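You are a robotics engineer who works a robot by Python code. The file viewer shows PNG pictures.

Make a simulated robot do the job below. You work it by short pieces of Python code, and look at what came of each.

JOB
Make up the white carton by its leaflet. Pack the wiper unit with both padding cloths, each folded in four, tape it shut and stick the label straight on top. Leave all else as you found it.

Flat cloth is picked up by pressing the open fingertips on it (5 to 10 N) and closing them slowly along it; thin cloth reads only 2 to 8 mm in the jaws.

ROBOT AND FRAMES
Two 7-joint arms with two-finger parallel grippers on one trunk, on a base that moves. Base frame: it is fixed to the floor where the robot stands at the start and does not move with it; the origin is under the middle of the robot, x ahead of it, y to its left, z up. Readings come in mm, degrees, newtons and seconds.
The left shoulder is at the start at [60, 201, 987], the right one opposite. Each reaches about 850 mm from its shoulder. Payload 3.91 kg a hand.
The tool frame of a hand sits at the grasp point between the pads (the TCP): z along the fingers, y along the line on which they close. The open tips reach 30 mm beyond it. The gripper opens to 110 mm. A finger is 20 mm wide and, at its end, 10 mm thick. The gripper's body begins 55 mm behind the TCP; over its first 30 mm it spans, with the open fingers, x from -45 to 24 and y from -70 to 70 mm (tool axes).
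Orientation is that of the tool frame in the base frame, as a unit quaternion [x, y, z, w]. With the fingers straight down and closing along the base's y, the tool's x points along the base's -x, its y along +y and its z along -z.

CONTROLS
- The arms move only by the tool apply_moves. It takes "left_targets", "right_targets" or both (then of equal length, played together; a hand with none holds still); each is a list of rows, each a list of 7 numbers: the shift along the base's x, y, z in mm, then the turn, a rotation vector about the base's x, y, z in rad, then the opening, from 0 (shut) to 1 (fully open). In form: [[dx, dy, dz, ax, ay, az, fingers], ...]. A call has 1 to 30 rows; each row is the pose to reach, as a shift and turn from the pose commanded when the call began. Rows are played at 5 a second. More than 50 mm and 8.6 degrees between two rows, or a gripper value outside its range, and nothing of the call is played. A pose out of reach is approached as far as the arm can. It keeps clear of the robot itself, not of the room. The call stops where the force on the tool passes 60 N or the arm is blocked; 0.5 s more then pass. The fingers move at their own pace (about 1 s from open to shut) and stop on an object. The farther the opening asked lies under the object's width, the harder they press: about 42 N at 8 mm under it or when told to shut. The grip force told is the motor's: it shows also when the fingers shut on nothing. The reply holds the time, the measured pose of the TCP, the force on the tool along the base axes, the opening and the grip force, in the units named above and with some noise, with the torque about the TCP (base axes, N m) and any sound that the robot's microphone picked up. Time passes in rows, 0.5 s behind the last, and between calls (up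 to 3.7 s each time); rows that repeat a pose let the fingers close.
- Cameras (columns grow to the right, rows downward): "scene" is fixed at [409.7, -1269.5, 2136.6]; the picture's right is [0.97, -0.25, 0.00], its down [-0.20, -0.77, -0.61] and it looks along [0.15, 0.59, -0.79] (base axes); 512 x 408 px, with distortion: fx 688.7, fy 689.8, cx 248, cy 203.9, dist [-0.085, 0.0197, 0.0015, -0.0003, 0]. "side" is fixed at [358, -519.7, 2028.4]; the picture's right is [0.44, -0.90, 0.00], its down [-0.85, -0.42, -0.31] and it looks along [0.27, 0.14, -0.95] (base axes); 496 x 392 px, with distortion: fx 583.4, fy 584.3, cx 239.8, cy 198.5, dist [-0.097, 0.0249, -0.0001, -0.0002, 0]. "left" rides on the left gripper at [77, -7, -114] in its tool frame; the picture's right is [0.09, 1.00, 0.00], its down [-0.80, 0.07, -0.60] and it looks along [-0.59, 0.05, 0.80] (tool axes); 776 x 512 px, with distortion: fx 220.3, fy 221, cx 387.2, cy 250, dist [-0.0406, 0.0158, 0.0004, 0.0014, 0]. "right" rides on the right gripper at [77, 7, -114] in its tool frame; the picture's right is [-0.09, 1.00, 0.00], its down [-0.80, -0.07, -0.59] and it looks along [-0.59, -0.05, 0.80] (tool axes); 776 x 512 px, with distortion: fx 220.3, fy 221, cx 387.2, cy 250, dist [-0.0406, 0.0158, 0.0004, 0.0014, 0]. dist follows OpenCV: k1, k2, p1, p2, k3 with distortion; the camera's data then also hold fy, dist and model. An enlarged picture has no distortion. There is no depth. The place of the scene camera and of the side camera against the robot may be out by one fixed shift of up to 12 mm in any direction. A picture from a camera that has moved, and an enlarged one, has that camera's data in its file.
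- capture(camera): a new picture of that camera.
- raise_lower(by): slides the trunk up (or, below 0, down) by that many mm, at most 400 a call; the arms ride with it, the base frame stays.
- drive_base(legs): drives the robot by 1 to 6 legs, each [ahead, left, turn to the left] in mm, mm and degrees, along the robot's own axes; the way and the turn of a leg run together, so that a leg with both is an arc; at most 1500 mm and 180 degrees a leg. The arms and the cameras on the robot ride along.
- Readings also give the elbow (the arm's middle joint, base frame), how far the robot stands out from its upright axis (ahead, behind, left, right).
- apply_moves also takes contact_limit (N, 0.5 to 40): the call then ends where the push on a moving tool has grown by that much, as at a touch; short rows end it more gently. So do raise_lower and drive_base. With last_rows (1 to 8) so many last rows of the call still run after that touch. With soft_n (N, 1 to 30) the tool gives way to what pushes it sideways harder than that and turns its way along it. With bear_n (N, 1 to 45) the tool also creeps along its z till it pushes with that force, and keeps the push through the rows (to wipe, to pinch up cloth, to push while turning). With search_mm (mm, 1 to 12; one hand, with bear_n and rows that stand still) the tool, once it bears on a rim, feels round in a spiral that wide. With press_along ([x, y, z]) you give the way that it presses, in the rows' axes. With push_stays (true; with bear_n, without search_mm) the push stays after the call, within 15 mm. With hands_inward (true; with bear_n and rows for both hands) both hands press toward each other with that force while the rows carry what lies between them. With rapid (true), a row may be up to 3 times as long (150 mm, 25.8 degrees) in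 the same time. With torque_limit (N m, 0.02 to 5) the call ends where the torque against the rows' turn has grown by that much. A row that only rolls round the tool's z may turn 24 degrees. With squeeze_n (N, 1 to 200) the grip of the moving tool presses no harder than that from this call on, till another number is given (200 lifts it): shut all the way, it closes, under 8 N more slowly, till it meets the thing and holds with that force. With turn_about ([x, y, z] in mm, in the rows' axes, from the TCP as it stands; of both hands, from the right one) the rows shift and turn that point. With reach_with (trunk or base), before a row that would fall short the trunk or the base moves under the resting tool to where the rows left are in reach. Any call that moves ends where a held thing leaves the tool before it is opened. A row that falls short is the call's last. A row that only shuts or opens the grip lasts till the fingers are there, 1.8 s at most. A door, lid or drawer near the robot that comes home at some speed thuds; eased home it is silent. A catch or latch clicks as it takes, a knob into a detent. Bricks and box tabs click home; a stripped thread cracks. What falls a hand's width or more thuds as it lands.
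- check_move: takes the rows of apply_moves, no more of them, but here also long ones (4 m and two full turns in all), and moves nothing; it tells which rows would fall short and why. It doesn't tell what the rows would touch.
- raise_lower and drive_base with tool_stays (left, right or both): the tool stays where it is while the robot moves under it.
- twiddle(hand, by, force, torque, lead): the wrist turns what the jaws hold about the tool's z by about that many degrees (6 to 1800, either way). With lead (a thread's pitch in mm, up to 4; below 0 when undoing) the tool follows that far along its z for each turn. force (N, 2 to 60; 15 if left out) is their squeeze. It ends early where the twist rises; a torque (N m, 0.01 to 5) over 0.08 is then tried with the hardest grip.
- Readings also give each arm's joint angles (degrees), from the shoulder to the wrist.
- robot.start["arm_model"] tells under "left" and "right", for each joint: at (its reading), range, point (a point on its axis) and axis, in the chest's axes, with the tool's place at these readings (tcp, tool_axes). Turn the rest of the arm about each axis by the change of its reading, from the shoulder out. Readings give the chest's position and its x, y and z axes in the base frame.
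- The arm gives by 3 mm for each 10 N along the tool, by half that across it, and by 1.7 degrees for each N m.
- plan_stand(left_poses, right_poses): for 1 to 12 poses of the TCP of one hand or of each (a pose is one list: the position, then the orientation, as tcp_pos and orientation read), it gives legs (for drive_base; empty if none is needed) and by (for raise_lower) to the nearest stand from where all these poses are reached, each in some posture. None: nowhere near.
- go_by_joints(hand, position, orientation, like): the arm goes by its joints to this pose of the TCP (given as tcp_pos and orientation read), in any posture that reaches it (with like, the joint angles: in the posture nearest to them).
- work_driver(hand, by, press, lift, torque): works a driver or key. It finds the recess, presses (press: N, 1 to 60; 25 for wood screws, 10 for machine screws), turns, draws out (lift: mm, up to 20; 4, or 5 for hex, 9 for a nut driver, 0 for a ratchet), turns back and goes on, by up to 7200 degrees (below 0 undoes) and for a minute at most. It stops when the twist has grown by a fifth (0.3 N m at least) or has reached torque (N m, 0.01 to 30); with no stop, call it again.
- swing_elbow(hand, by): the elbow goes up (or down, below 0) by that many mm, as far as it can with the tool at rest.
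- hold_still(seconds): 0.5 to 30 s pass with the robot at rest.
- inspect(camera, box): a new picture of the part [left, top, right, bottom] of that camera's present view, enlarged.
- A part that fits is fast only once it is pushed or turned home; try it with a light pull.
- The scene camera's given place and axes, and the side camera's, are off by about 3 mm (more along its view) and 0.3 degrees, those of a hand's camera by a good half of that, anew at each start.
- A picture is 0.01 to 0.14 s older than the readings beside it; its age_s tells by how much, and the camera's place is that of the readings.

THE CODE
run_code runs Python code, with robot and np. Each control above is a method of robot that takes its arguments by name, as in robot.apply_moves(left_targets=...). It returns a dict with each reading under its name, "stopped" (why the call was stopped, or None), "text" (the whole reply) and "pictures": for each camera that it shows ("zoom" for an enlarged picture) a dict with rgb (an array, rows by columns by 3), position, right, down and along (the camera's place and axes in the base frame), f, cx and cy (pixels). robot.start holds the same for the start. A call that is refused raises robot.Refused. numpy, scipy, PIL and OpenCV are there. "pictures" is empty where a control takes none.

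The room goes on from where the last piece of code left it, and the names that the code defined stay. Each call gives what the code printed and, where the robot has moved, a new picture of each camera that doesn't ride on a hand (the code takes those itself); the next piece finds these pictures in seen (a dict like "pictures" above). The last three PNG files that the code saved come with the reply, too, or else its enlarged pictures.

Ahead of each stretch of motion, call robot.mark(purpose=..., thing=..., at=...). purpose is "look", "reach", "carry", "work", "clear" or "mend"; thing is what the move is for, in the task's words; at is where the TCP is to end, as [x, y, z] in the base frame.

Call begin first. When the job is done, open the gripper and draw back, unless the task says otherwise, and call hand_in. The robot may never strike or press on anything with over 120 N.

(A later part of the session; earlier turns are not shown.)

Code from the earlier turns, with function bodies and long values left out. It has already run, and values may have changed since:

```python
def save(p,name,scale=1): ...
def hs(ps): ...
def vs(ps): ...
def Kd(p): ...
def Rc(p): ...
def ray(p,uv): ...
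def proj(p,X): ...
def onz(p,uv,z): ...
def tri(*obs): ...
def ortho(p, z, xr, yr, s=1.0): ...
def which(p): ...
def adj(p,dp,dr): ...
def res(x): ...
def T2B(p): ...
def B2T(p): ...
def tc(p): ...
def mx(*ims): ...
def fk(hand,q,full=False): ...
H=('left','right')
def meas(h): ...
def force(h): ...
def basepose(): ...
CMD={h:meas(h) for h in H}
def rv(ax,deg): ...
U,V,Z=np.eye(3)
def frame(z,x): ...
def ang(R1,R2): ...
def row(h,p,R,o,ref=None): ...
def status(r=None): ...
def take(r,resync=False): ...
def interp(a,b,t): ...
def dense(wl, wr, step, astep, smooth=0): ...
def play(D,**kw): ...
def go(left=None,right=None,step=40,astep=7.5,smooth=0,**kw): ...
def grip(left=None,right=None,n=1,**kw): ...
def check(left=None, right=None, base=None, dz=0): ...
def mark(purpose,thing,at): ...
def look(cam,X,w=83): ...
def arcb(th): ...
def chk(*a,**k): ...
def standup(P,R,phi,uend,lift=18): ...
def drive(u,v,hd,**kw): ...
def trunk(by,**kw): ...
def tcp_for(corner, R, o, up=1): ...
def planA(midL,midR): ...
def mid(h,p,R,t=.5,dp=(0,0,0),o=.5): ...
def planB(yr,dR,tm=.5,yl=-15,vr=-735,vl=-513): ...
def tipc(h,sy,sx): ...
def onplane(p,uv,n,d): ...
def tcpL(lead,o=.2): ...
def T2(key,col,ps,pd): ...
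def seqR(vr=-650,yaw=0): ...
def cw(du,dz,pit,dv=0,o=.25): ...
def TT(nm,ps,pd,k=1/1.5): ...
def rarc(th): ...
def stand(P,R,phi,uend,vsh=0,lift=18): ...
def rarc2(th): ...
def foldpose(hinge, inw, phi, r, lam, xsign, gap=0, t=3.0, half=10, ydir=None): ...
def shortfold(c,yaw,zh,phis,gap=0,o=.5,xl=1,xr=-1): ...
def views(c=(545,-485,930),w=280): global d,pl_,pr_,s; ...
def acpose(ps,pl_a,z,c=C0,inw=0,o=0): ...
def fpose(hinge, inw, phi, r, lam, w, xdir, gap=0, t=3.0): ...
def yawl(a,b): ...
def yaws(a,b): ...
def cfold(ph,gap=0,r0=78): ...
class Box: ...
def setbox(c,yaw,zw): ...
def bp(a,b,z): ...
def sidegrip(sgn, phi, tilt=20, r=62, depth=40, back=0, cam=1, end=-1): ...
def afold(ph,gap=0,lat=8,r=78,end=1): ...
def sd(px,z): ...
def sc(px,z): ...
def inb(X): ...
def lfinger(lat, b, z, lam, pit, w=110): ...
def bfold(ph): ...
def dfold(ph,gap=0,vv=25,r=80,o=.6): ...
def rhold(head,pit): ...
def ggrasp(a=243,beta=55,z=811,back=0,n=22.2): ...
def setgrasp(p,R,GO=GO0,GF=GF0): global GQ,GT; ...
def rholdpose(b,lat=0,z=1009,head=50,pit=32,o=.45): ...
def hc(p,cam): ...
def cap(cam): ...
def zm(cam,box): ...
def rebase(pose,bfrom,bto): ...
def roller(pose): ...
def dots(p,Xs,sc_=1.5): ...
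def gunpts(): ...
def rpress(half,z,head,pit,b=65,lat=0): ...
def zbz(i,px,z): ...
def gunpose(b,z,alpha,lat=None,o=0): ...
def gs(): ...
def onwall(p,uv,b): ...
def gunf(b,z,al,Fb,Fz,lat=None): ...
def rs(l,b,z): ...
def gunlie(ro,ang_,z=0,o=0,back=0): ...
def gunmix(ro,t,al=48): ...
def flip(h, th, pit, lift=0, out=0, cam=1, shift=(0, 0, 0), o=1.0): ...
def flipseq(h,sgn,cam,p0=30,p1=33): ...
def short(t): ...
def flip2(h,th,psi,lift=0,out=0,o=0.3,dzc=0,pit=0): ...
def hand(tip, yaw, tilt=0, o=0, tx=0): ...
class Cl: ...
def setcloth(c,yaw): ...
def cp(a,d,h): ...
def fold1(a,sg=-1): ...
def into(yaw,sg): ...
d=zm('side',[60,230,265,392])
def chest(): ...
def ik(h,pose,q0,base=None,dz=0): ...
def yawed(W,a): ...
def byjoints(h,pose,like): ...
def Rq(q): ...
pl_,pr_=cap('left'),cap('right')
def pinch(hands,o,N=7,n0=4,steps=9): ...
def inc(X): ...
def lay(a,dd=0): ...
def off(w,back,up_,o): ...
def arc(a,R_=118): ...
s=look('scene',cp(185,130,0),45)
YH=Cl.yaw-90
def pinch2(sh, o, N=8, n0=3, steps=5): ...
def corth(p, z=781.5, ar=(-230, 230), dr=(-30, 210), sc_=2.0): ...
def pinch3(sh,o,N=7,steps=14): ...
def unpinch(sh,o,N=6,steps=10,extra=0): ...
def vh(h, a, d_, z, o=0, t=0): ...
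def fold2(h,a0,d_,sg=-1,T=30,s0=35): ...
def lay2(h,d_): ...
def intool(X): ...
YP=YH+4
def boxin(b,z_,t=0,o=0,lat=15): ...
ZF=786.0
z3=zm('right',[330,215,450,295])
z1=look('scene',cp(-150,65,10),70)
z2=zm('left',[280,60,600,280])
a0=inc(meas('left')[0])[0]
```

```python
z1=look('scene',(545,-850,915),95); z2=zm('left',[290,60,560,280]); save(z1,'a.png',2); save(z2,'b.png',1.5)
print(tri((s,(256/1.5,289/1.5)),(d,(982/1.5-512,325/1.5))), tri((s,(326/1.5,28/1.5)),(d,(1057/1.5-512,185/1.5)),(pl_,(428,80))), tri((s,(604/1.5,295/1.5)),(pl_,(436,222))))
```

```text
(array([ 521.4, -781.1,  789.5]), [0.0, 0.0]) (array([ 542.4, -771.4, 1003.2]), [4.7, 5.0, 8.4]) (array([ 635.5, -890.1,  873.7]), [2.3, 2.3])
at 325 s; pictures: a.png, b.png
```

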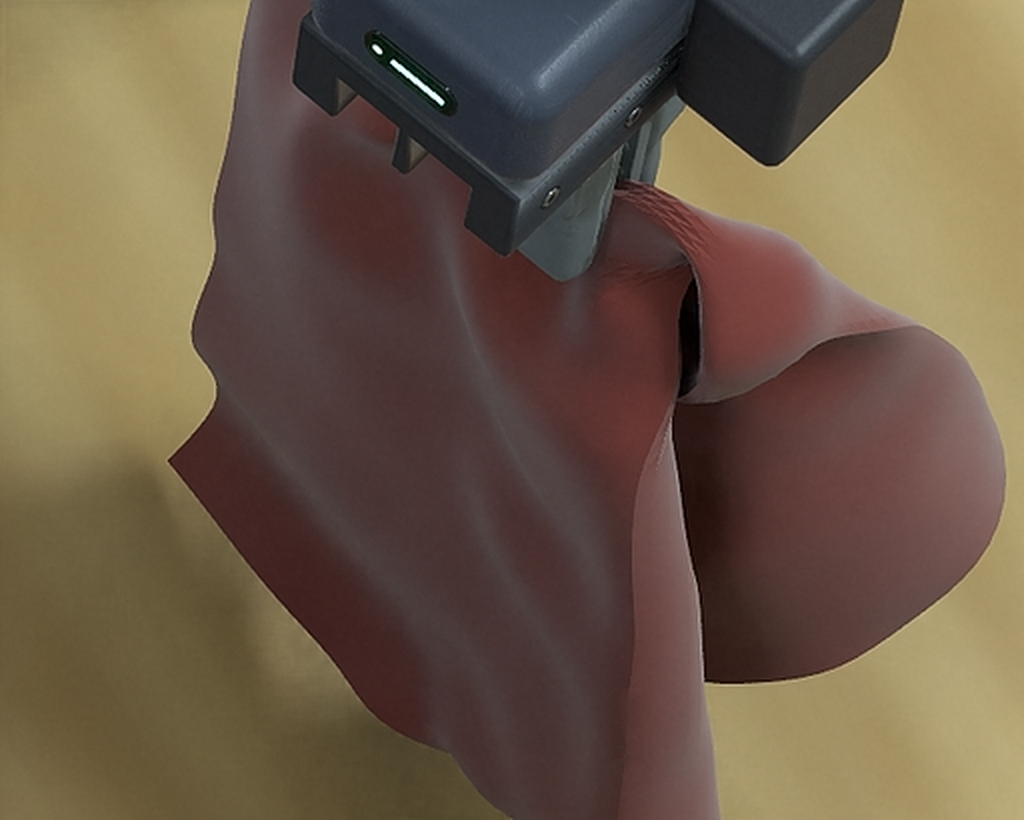

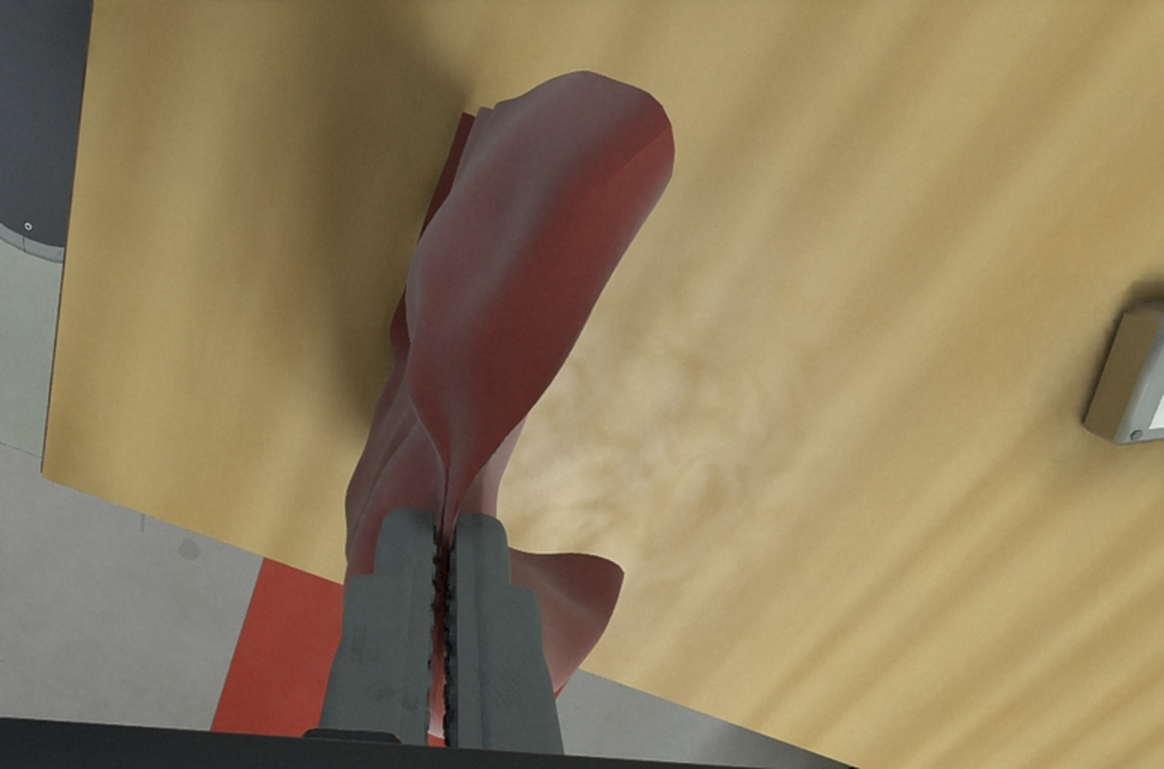

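```python
mark('mend','red cloth: lay it out as a strip again',hand(cp(180,90,140),0)[0])
LP=[hand(cp(-10,98,216),YH+10),hand(cp(45,92,208),YH),hand(cp(120,90,168),YH),hand(cp(178,90,140),YH)]
RP=[hand(cp(-130,-50,130),Cl.yaw+40,0,.58,10),hand(cp(-100,0,115),Cl.yaw+20,0,.56,18),hand(cp(-55,50,90),Cl.yaw+5,0,.55,25),hand(cp(0,80,55),Cl.yaw,0,.55,28)]
t=short(chk(LP+[LP[-1],hand(cp(90,90,75),YH),hand(cp(5,90,15),YH)],RP+[hand(cp(90,80,2),Cl.yaw,0,.55,28),hand(cp(-45,80,2),Cl.yaw,0,.55,14),hand(cp(-180,80,2),Cl.yaw,0,.55,0)])); print(t)
if t=='OK':
    go(LP,RP,step=25,astep=7,smooth=2); status()
    views((720,-880,840),150)
```

```text
OK
>> None | left joints allow a turn about the tool's z of: [110.0, -140.0] / right joints allow a turn about the tool's z of: [200.0, -260.0]
left: p[ 791.9 -893.6  950.8] z[0.0, -0.0, -1.0] x[0.1, 0.99, -0.0] w 3.0 g 42.0 F[-0.2  0.1 -0.2] M[0.01, -0.02, 0.04] q[-15, 65, -43, 52, 20, 69, -79] err [ 1.5 -0.1  1.3] 0.4
right: p[ 598.7 -880.5  860.7] z[0.46, -0.05, -0.89] x[-0.88, 0.1, -0.46] w 60.5 g 0.1 F[ 0.5 -0.1  0.2] M[0.02, 0.06, 0.01] q[-53, 70, -17, 91, -47, 12, 67] err [ 0.3  1.8 -0.3] 0.3
base [ 119.  -781.6  -29.6] chest z 1107.5 t 328.2
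at 329 s; pictures: scene, side, a.png, b.png
```

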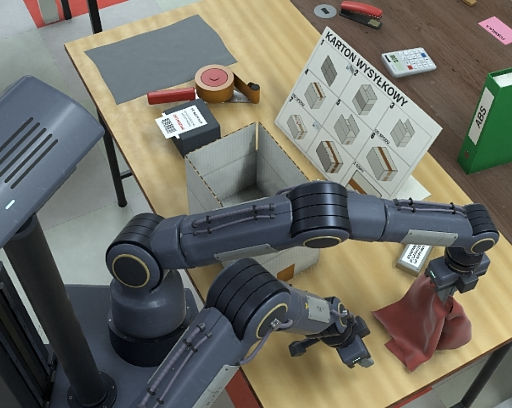

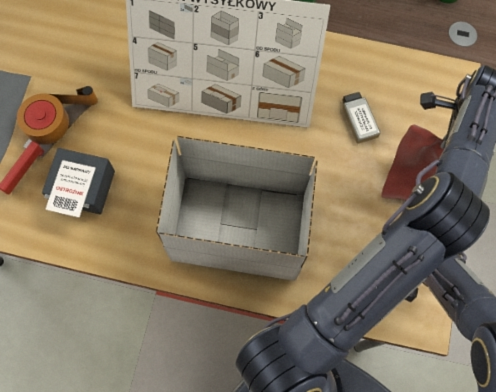

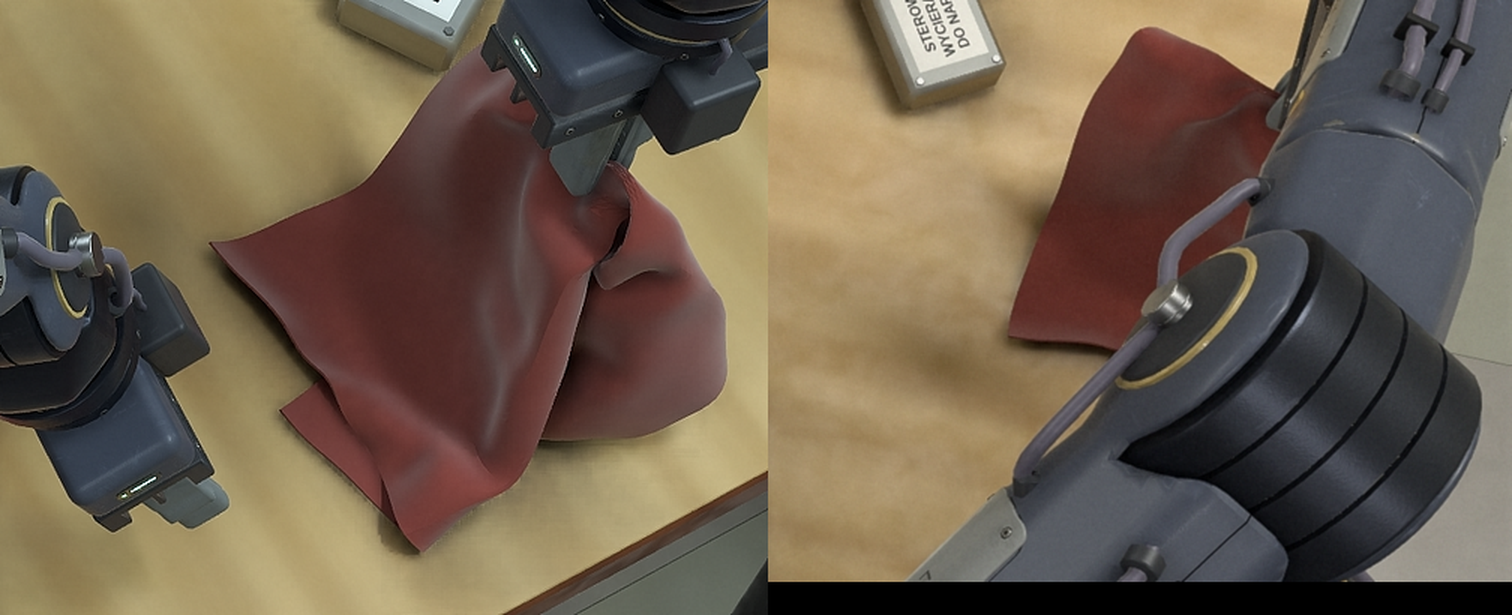

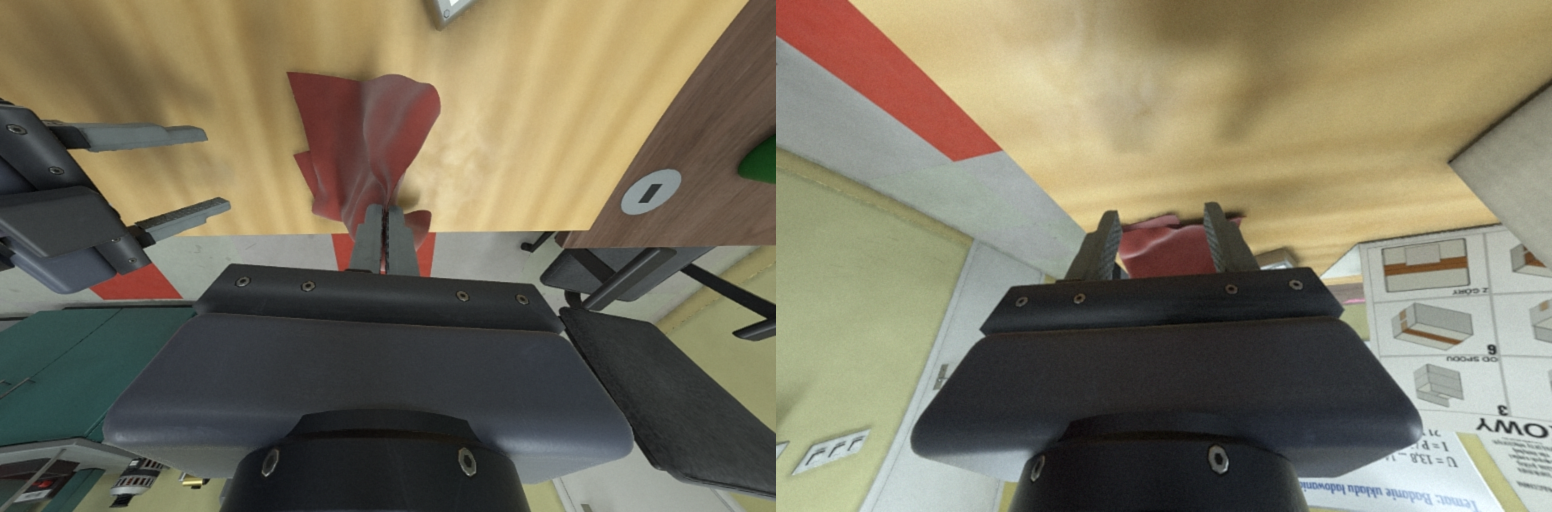

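```python
k=1/1.5
for nm,a_,b_ in (('T',(208,242),(287,72)),('Bo',(279,410),(293,154)),('crease',(420,552),(312,212))):
    X,r=tri((s,(a_[0]*k,a_[1]*k)),(pl_,b_)); print(nm,inc(X),r)
print(inc(tri((s,(208*k,242*k)),(d,(1008*k-512,337*k)))[0]))
z2=zm('left',[250,50,480,260]); save(z2,'b.png',1.5)
save(corth(s,783,ar=(20,260),dr=(-20,220),sc_=3),'c.png')
```

```text
T [ 74.1 171.4   6.6] [0.6, 0.6]
Bo [66.5 90.8  1.3] [0.9, 0.9]
crease [85.8 13.   5.8] [4.3, 4.3]
[ 73.2 169.5   9.5]
at 329 s; pictures: b.png, c.png
```

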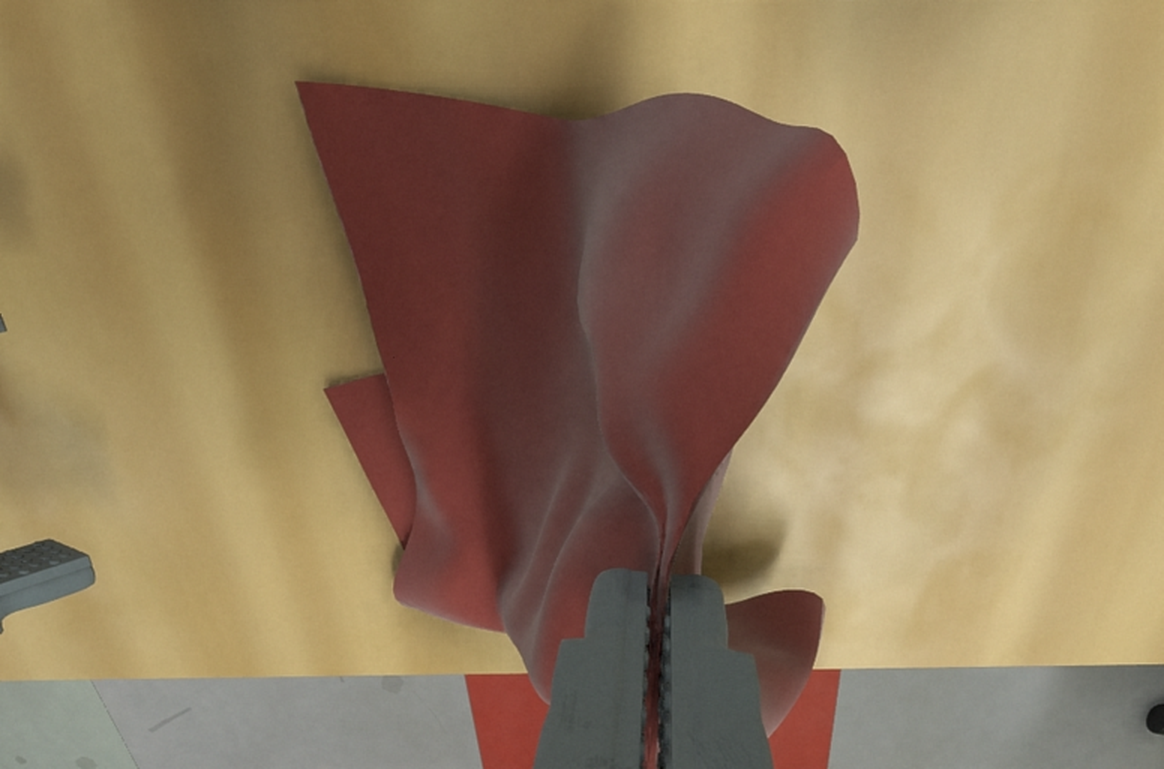

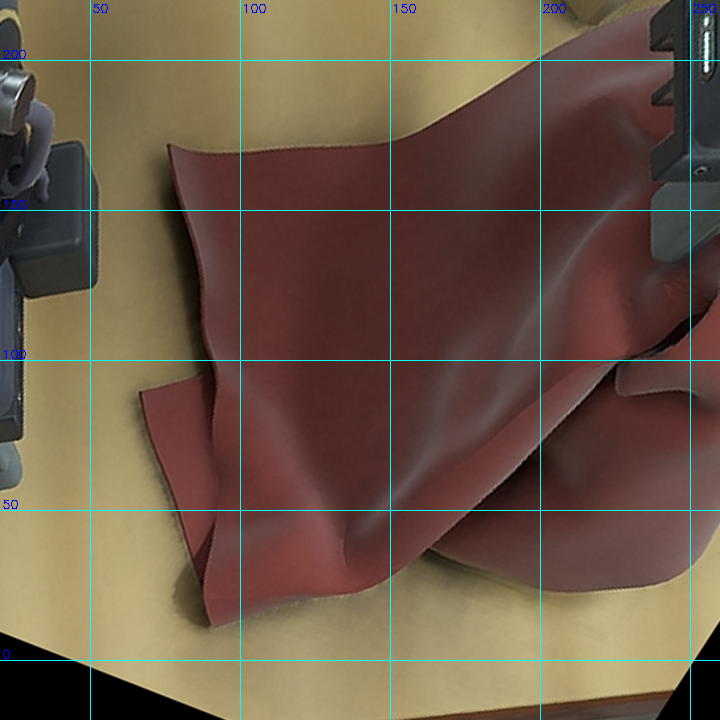

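```python
OR=80/110
RP=[hand(cp(60,90,32),Cl.yaw,0,OR,28),hand(cp(104,90,14),Cl.yaw,0,OR,28),hand(cp(106,90,3.0),Cl.yaw,0,OR,28)]
LP2=[hand(cp(150,90,122),YH),hand(cp(90,90,75),YH),hand(cp(40,90,35),YH),hand(cp(12,90,18),YH)]
RP2=[hand(cp(55,90,3),Cl.yaw,0,OR,28),hand(cp(-45,90,3),Cl.yaw,0,OR,28),hand(cp(-125,90,3),Cl.yaw,0,OR,28),hand(cp(-160,90,3),Cl.yaw,0,OR,28)]
t=short(chk([CMD['left']+(0,)]*3+LP2,RP+RP2)); print(t)
if t=='OK':
    mark('mend','red cloth: draw it out flat',RP2[-1][0])
    go(None,RP,step=22); status()
```

```text
right: row 7 (row 7: the arm would meet the robot's body; short by 12.0 mm and 0.0 degrees; the last pose is i
at 329 s; pictures: scene, side
```

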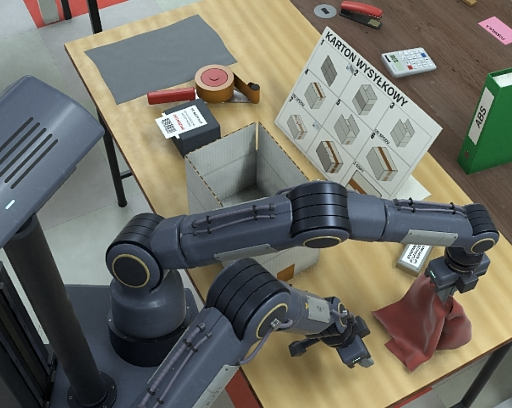

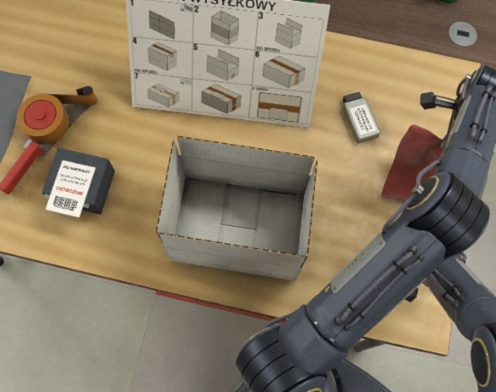

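```python
RP=[hand(cp(60,90,32),Cl.yaw,0,OR,28),hand(cp(104,90,16),Cl.yaw,0,OR,28),hand(cp(106,90,4.3),Cl.yaw,0,OR,28)]
RP2=[hand(cp(55,90,4.2),Cl.yaw,0,OR,27),hand(cp(-45,90,3.3),Cl.yaw,0,OR,20),hand(cp(-125,90,2.3),Cl.yaw,0,OR,12),hand(cp(-160,90,1.8),Cl.yaw,0,OR,8)]
t=short(chk([CMD['left']+(0,)]*3+LP2,RP+RP2)); print(t)
if t=='OK':
    mark('mend','red cloth: draw it out flat',RP2[-1][0])
    go(None,RP,step=22); status()
    if 3<force('right')[2]<12:
        go(LP2,RP2,step=18,smooth=1); status()
    views((620,-880,800),190)
```

```text
OK
>> None | right joints allow a turn about the tool's z of: [170.0, -230.0]
left: p[ 791.5 -893.5  951.2] z[0.0, -0.0, -1.0] x[0.11, 0.99, -0.0] w 3.0 g 42.3 F[-0.1  0.2  0.1] M[-0.02, -0.01, 0.05] q[-15, 65, -43, 52, 20, 69, -79] err [1.1 0.  1.7] 0.4
right: p[ 705.5 -882.9  813.9] z[0.47, -0.05, -0.88] x[-0.88, 0.1, -0.47] w 80.5 g 0.1 F[-1.2  0.2  7.1] M[-0.24, 0.11, -0.04] q[-39, 86, -4, 60, -44, 26, 51] err [0.7 1.2 3.6] 0.2
base [ 119.  -781.6  -29.6] chest z 1107.8 t 330.6
>> None | left joints allow a turn about the tool's z of: [150.0, -50.0] / right joints allow a turn about the tool's z of: [180.0, -260.0]
left: p[ 626.3 -874.8  828.9] z[0.0, -0.0, -1.0] x[0.11, 0.99, -0.0] w 3.0 g 41.6 F[-0.8  0.1  0.7] M[-0.01, -0.07, 0.05] q[-26, 63, -38, 96, 25, 32, -82] err [0.9 0.4 1.4] 0.4
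right: p[ 452.4 -854.4  813.3] z[0.14, -0.01, -0.99] x[-0.98, 0.1, -0.14] w 80.5 g 0.1 F[2.  0.1 7.3] M[-0.17, 0.04, 0.04] q[-50, 69, -6, 106, -43, 17, 66] err [2.1 1.4 2.3] 0.3
base [ 119.  -781.6  -29.6] chest z 1108.1 t 334.4
at 335 s; pictures: scene, side, a.png, b.png
```

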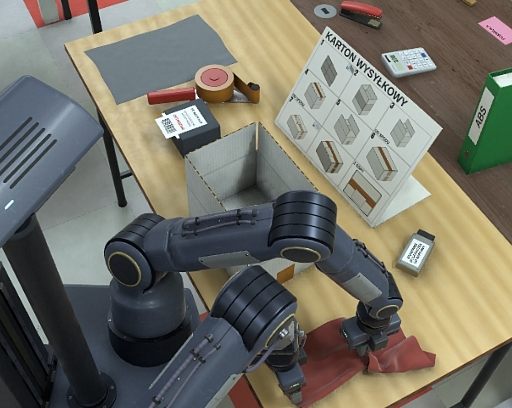

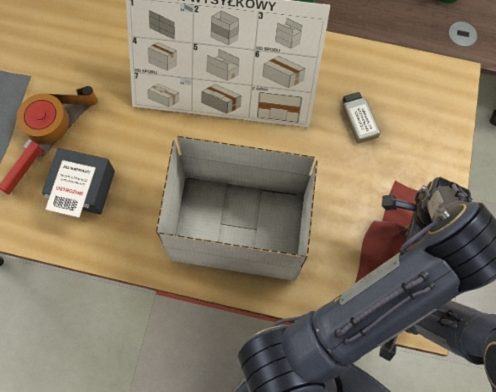

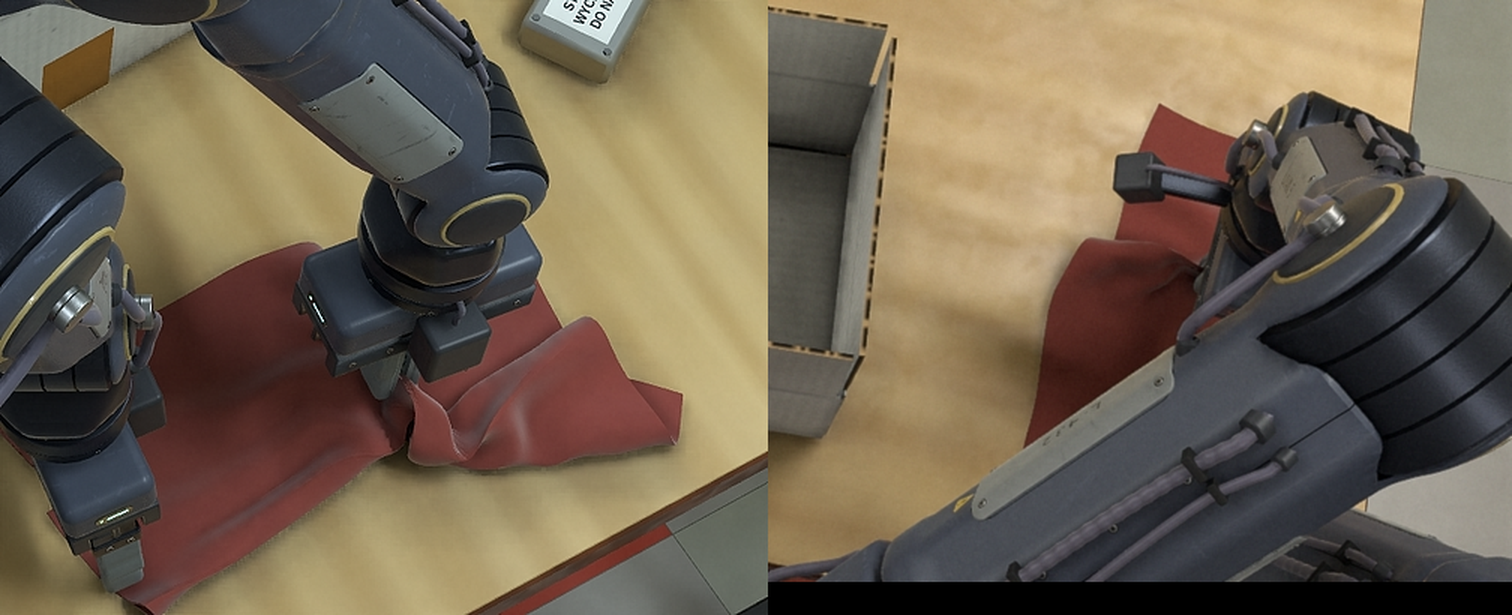

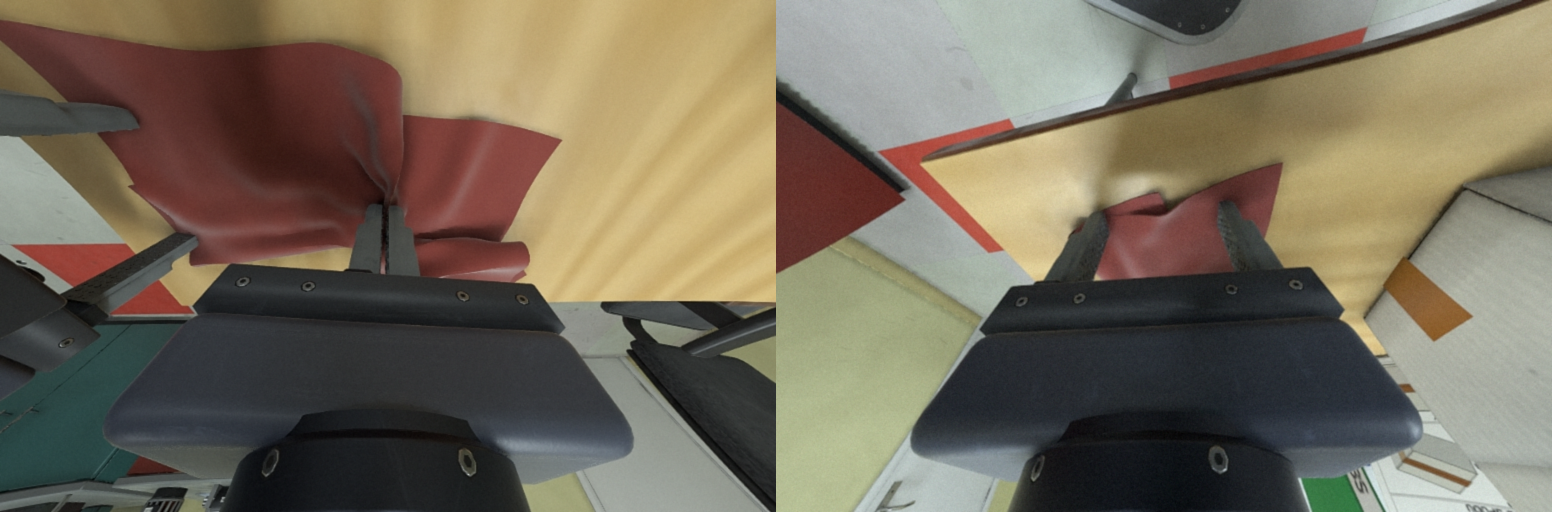

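```python
mark('mend','red cloth: take its two upper corners',hand(cp(105,105,0),0)[0])
LP=[hand(cp(12,90,20),YH,0,.2),hand(cp(12,90,22),YH,0,.22),hand(cp(14,90,75),YH,0,.3),hand(cp(60,100,85),YH+45,0,.5),hand(cp(100,105,65),Cl.yaw,0,.6)]
RP=[hand(cp(-160,90,1.8),Cl.yaw,0,OR,8)]*3+[hand(cp(-160,95,35),Cl.yaw,0,.66,4),hand(cp(-160,120,45),Cl.yaw,0,.6,0)]
t=short(chk(LP,RP)); print(t)
if t=='OK':
    go(LP[:2],RP[:2],step=30); go(LP[2:],RP[2:],step=30,astep=8,smooth=1); status()
    views((620,-880,800),190)
    save(vs([corth(s,782,sc_=2.2),hs([corth(pr_,782,ar=(-230,0),sc_=2.2),corth(pl_,782,ar=(0,230),sc_=2.2)])]),'c.png')
```

```text
OK
>> None | left joints allow a turn about the tool's z of: [150.0, -40.0] / right joints allow a turn about the tool's z of: [180.0, -260.0]
>> None | left joints allow a turn about the tool's z of: [220.0, 0.0] / right joints allow a turn about the tool's z of: [0.0, -250.0]
left: p[ 715.8 -870.2  876.1] z[-0.0, 0.0, -1.0] x[-0.99, 0.11, 0.0] w 66.0 g 0.1 F[-0.  -0.1  0.4] M[0.02, -0.0, -0.01] q[-28, 71, -59, 78, 44, 55, -6] err [ 1.3 -0.2  1.6] 0.2
right: p[ 458.  -825.   854.9] z[0.0, 0.0, -1.0] x[-0.99, 0.11, -0.0] w 65.3 g 0.1 F[ 0.5 -0.   0.2] M[0.0, 0.05, 0.0] q[-44, 66, 7, 99, -34, 36, 56] err [0.3 1.4 0.4] 0.1
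base [ 119.  -781.7  -29.6] chest z 1108.3 t 339.4
at 339 s; pictures: scene, side, a.png, b.png, c.png
```

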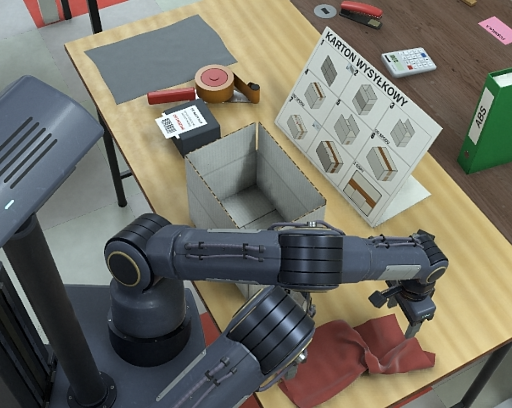

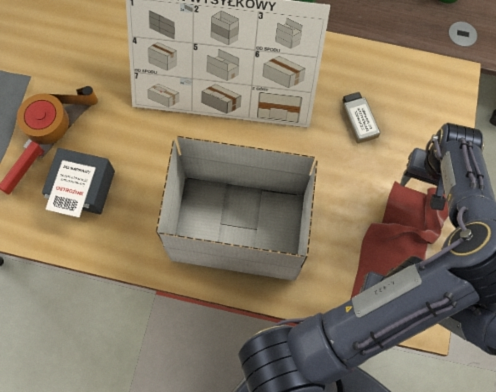

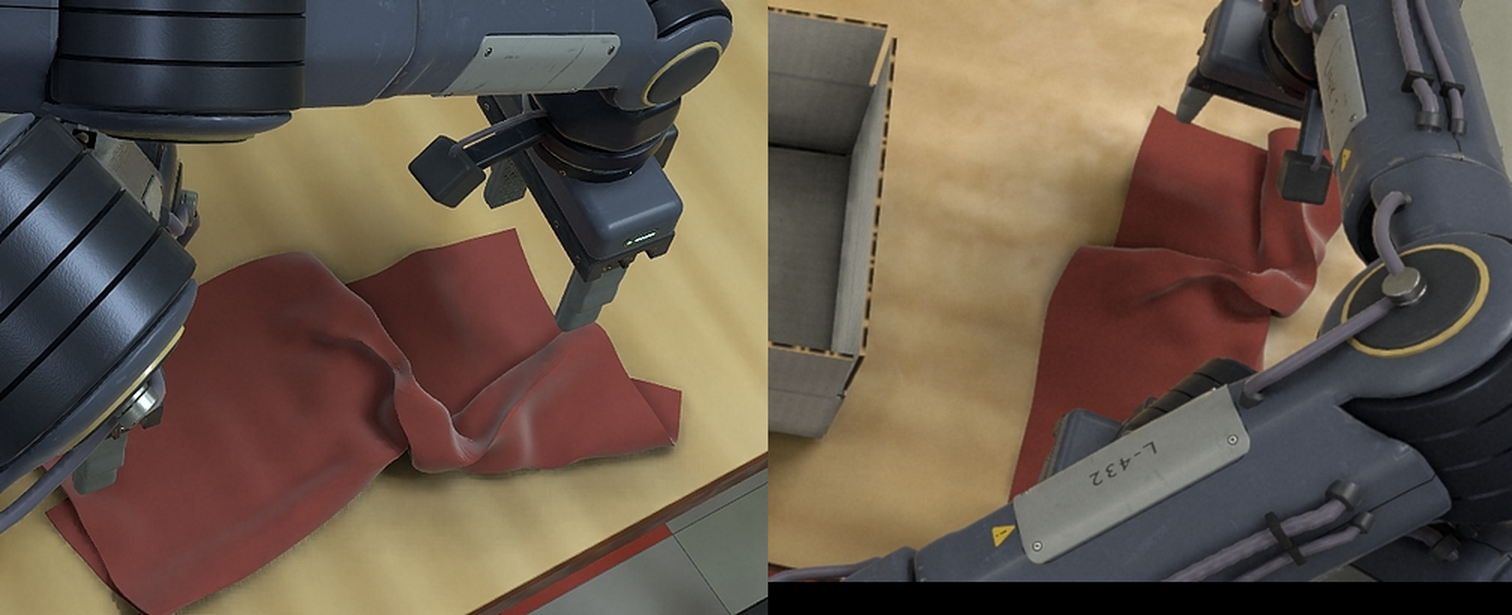

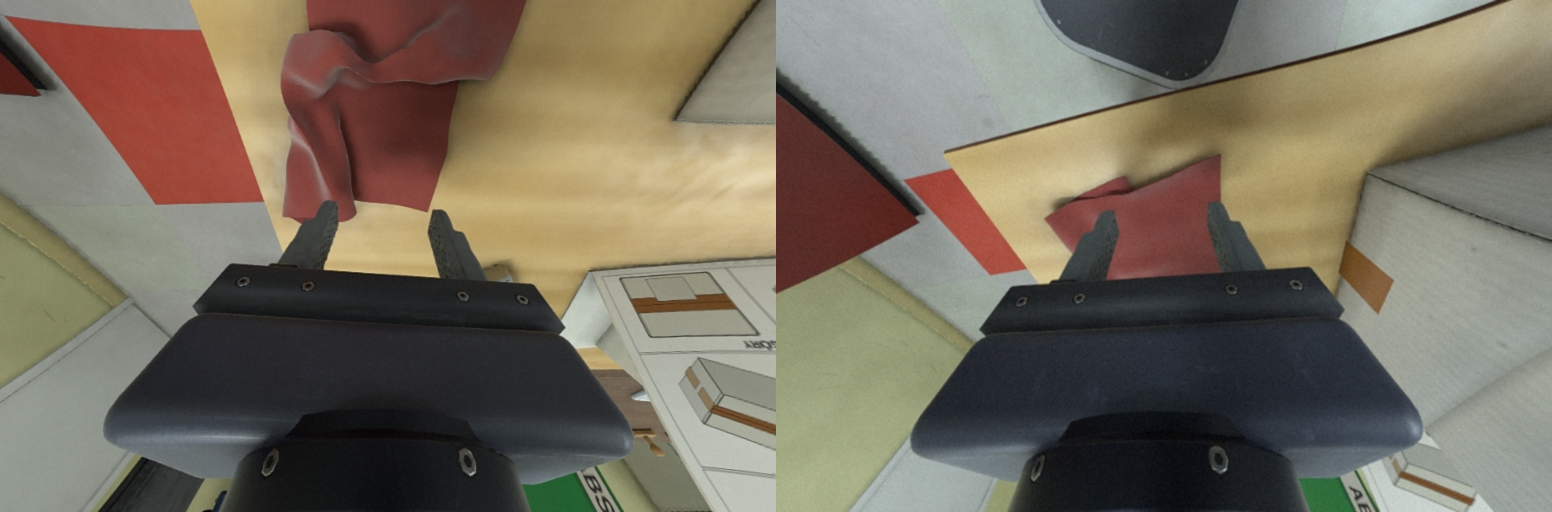

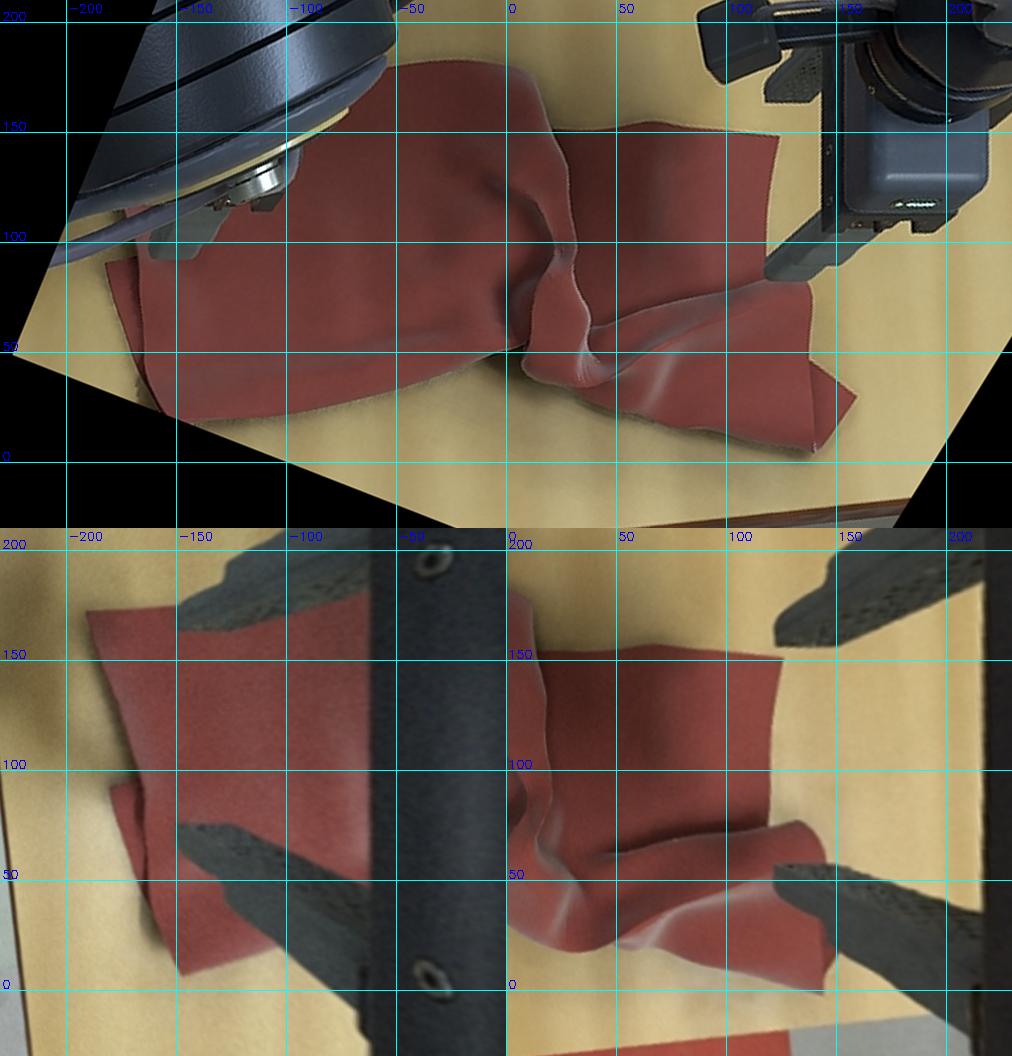

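```python
O3=48/110
pLf=(94,121.5); sl=np.radians(17); pRn=(-161+29*np.sin(sl),170-29*np.cos(sl))
go([hand(cp(*pLf,20),Cl.yaw-3,0,O3),hand(cp(*pLf,-1.0),Cl.yaw-3,0,O3)],[hand(cp(*pRn,18),Cl.yaw+17,0,O3),hand(cp(*pRn,0.3),Cl.yaw+17,0,O3)],step=20); status()
zl_=zm('left',[310,160,460,260]); zr_=zm('right',[310,160,460,260]); save(hs([zl_,zr_]),'c.png')
r=pinch(H,O3,N=7,n0=3,steps=7); status()
views((620,-880,800),190)
```

```text
>> None | left joints allow a turn about the tool's z of: [220.0, 0.0] / right joints allow a turn about the tool's z of: [0.0, -230.0]
left: p[ 711.3 -852.7  812. ] z[-0.01, -0.0, -1.0] x[-0.99, 0.16, 0.01] w 47.8 g 0.0 F[-1.1 -0.   6.4] M[-0.14, 0.0, -0.02] q[-23, 75, -54, 79, 46, 47, -12] err [0.9 0.3 3.5] 0.5
right: p[ 468.1 -803.5  812.1] z[0.0, -0.0, -1.0] x[-0.98, -0.19, -0.0] w 48.1 g 0.0 F[-0.5  0.2  8.4] M[0.05, 0.08, 0.0] q[-43, 74, 8, 93, -40, 35, 44] err [0.5 1.7 2.3] 0.2
base [ 119.  -781.7  -29.6] chest z 1108.7 t 340.8
>> None | left joints allow a turn about the tool's z of: [220.0, 0.0] / right joints allow a turn about the tool's z of: [0.0, -230.0]
left: p[ 711.9 -853.3  811.8] z[-0.0, -0.0, -1.0] x[-0.99, 0.16, 0.0] w 2.3 g 42.8 F[-1.   0.   5.8] M[-0.02, 0.0, -0.01] q[-23, 75, -54, 79, 46, 46, -12] err [0. 0. 0.] 0.0
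right: p[ 468.8 -803.6  812.2] z[0.0, 0.0, -1.0] x[-0.98, -0.19, -0.0] w 2.3 g 42.4 F[ 0.9 -0.7  7.9] M[-0.05, 0.01, 0.01] q[-43, 74, 9, 93, -40, 35, 44] err [0. 0. 0.] 0.0
base [ 119.  -781.7  -29.6] chest z 1108.4 t 344.6
at 345 s; pictures: scene, side, c.png, a.png, b.png
```

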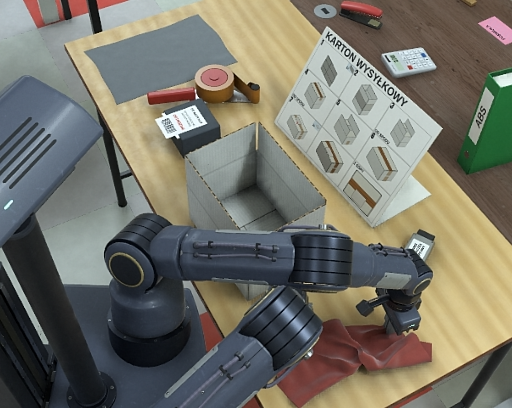

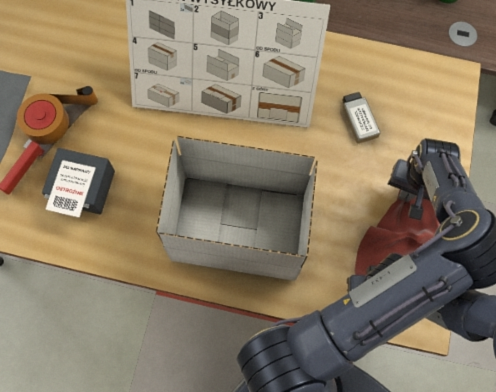

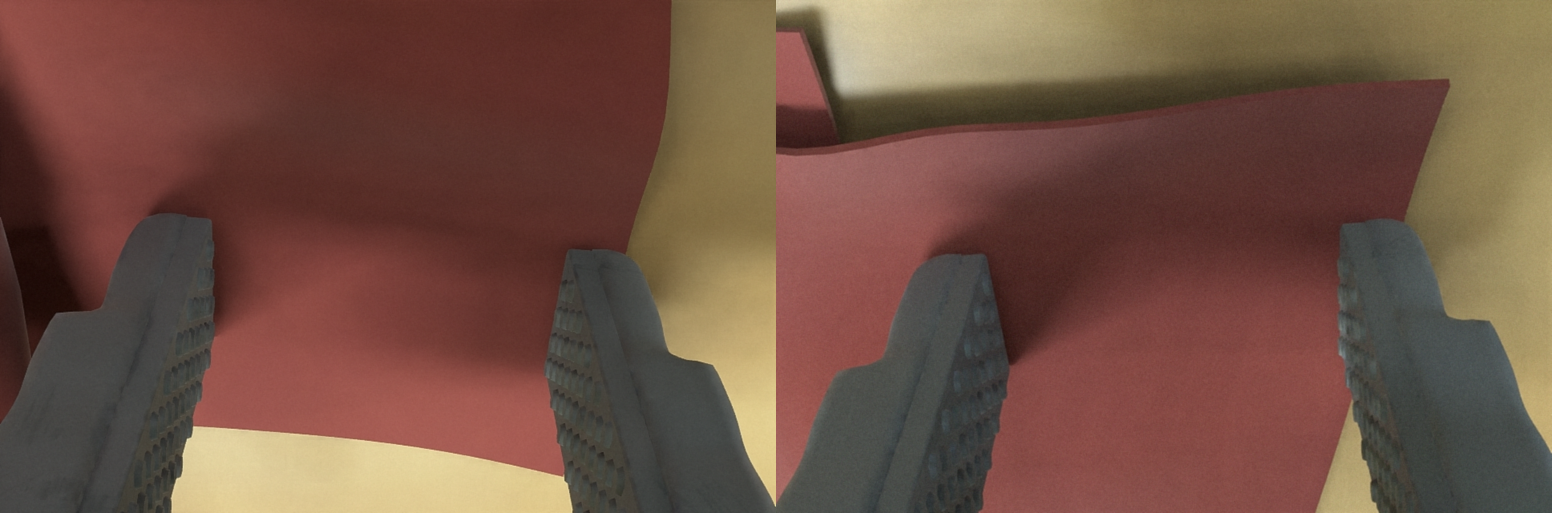

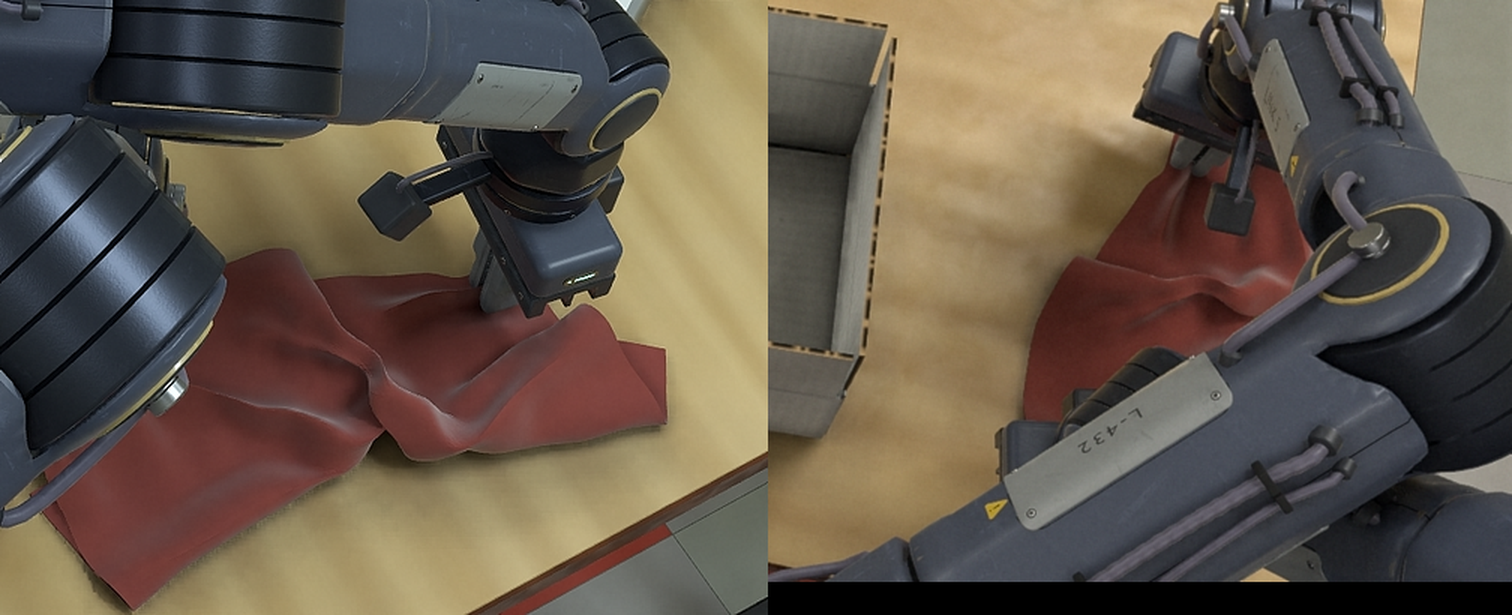

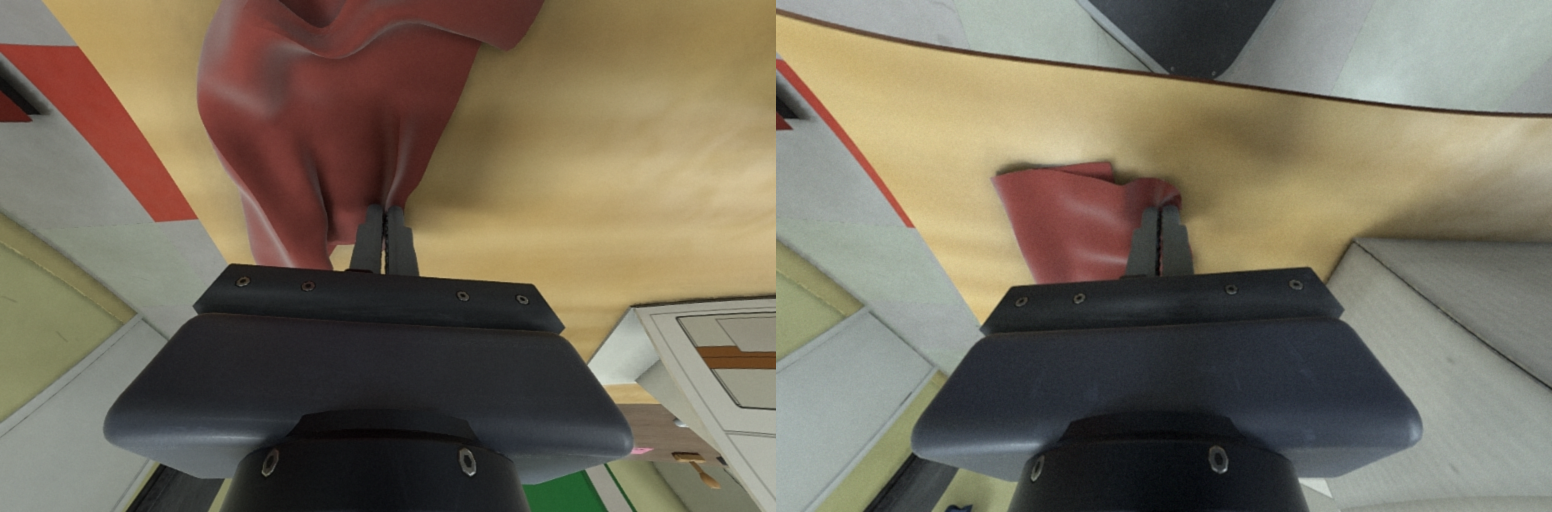

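```python
for h in H: CMD[h]=(meas(h)[0]-0.42*force(h)[2]*Z,meas(h)[1])
mark('mend','red cloth: let it hang open',hand(cp(160,200,240),0)[0])
LP=[hand(cp(100,124,25),Cl.yaw-3),hand(cp(125,135,90),Cl.yaw-1),hand(cp(150,165,180),Cl.yaw),hand(cp(157,200,240),Cl.yaw)]
RP=[hand(cp(-153,143,25),Cl.yaw+14),hand(cp(-156,145,90),Cl.yaw+5),hand(cp(-158,165,180),Cl.yaw),hand(cp(-158,200,240),Cl.yaw)]
E_=180
SW=[(E_,212),(E_-40,160),(E_-110,100),(E_-165,66),(E_-130,68),(E_-95,58),(E_-70,35),(E_-56,8)]
t=short(chk(LP+[hand(cp(157,*x),Cl.yaw) for x in SW],RP+[hand(cp(-158,*x),Cl.yaw) for x in SW])); print(t)
if t=='OK':
    go(LP,RP,step=20,smooth=2); status()
    views((620,-800,900),230)
```

```text
OK
>> None | left joints allow a turn about the tool's z of: [200.0, -10.0] / right joints allow a turn about the tool's z of: [10.0, -250.0]
left: p[ 779.1 -781.2 1049.6] z[-0.01, 0.01, -1.0] x[-0.99, 0.1, 0.01] w 2.3 g 42.0 F[-7.5  1.   0.1] M[-0.04, 0.12, -0.03] q[-1, 41, -16, 63, -10, 74, 16] err [-2.5  0.6  0.1] 0.8
right: p[ 469.6 -747.9 1051.4] z[0.01, -0.0, -1.0] x[-0.99, 0.11, -0.01] w 2.3 g 41.8 F[ 7.2 -0.4  0. ] M[-0.06, -0.19, 0.03] q[-52, 52, 15, 82, -23, 67, 54] err [ 1.  -0.8  1.9] 0.5
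base [ 119.  -781.6  -29.6] chest z 1107.7 t 349.0
at 351 s; pictures: scene, side, a.png, b.png
```

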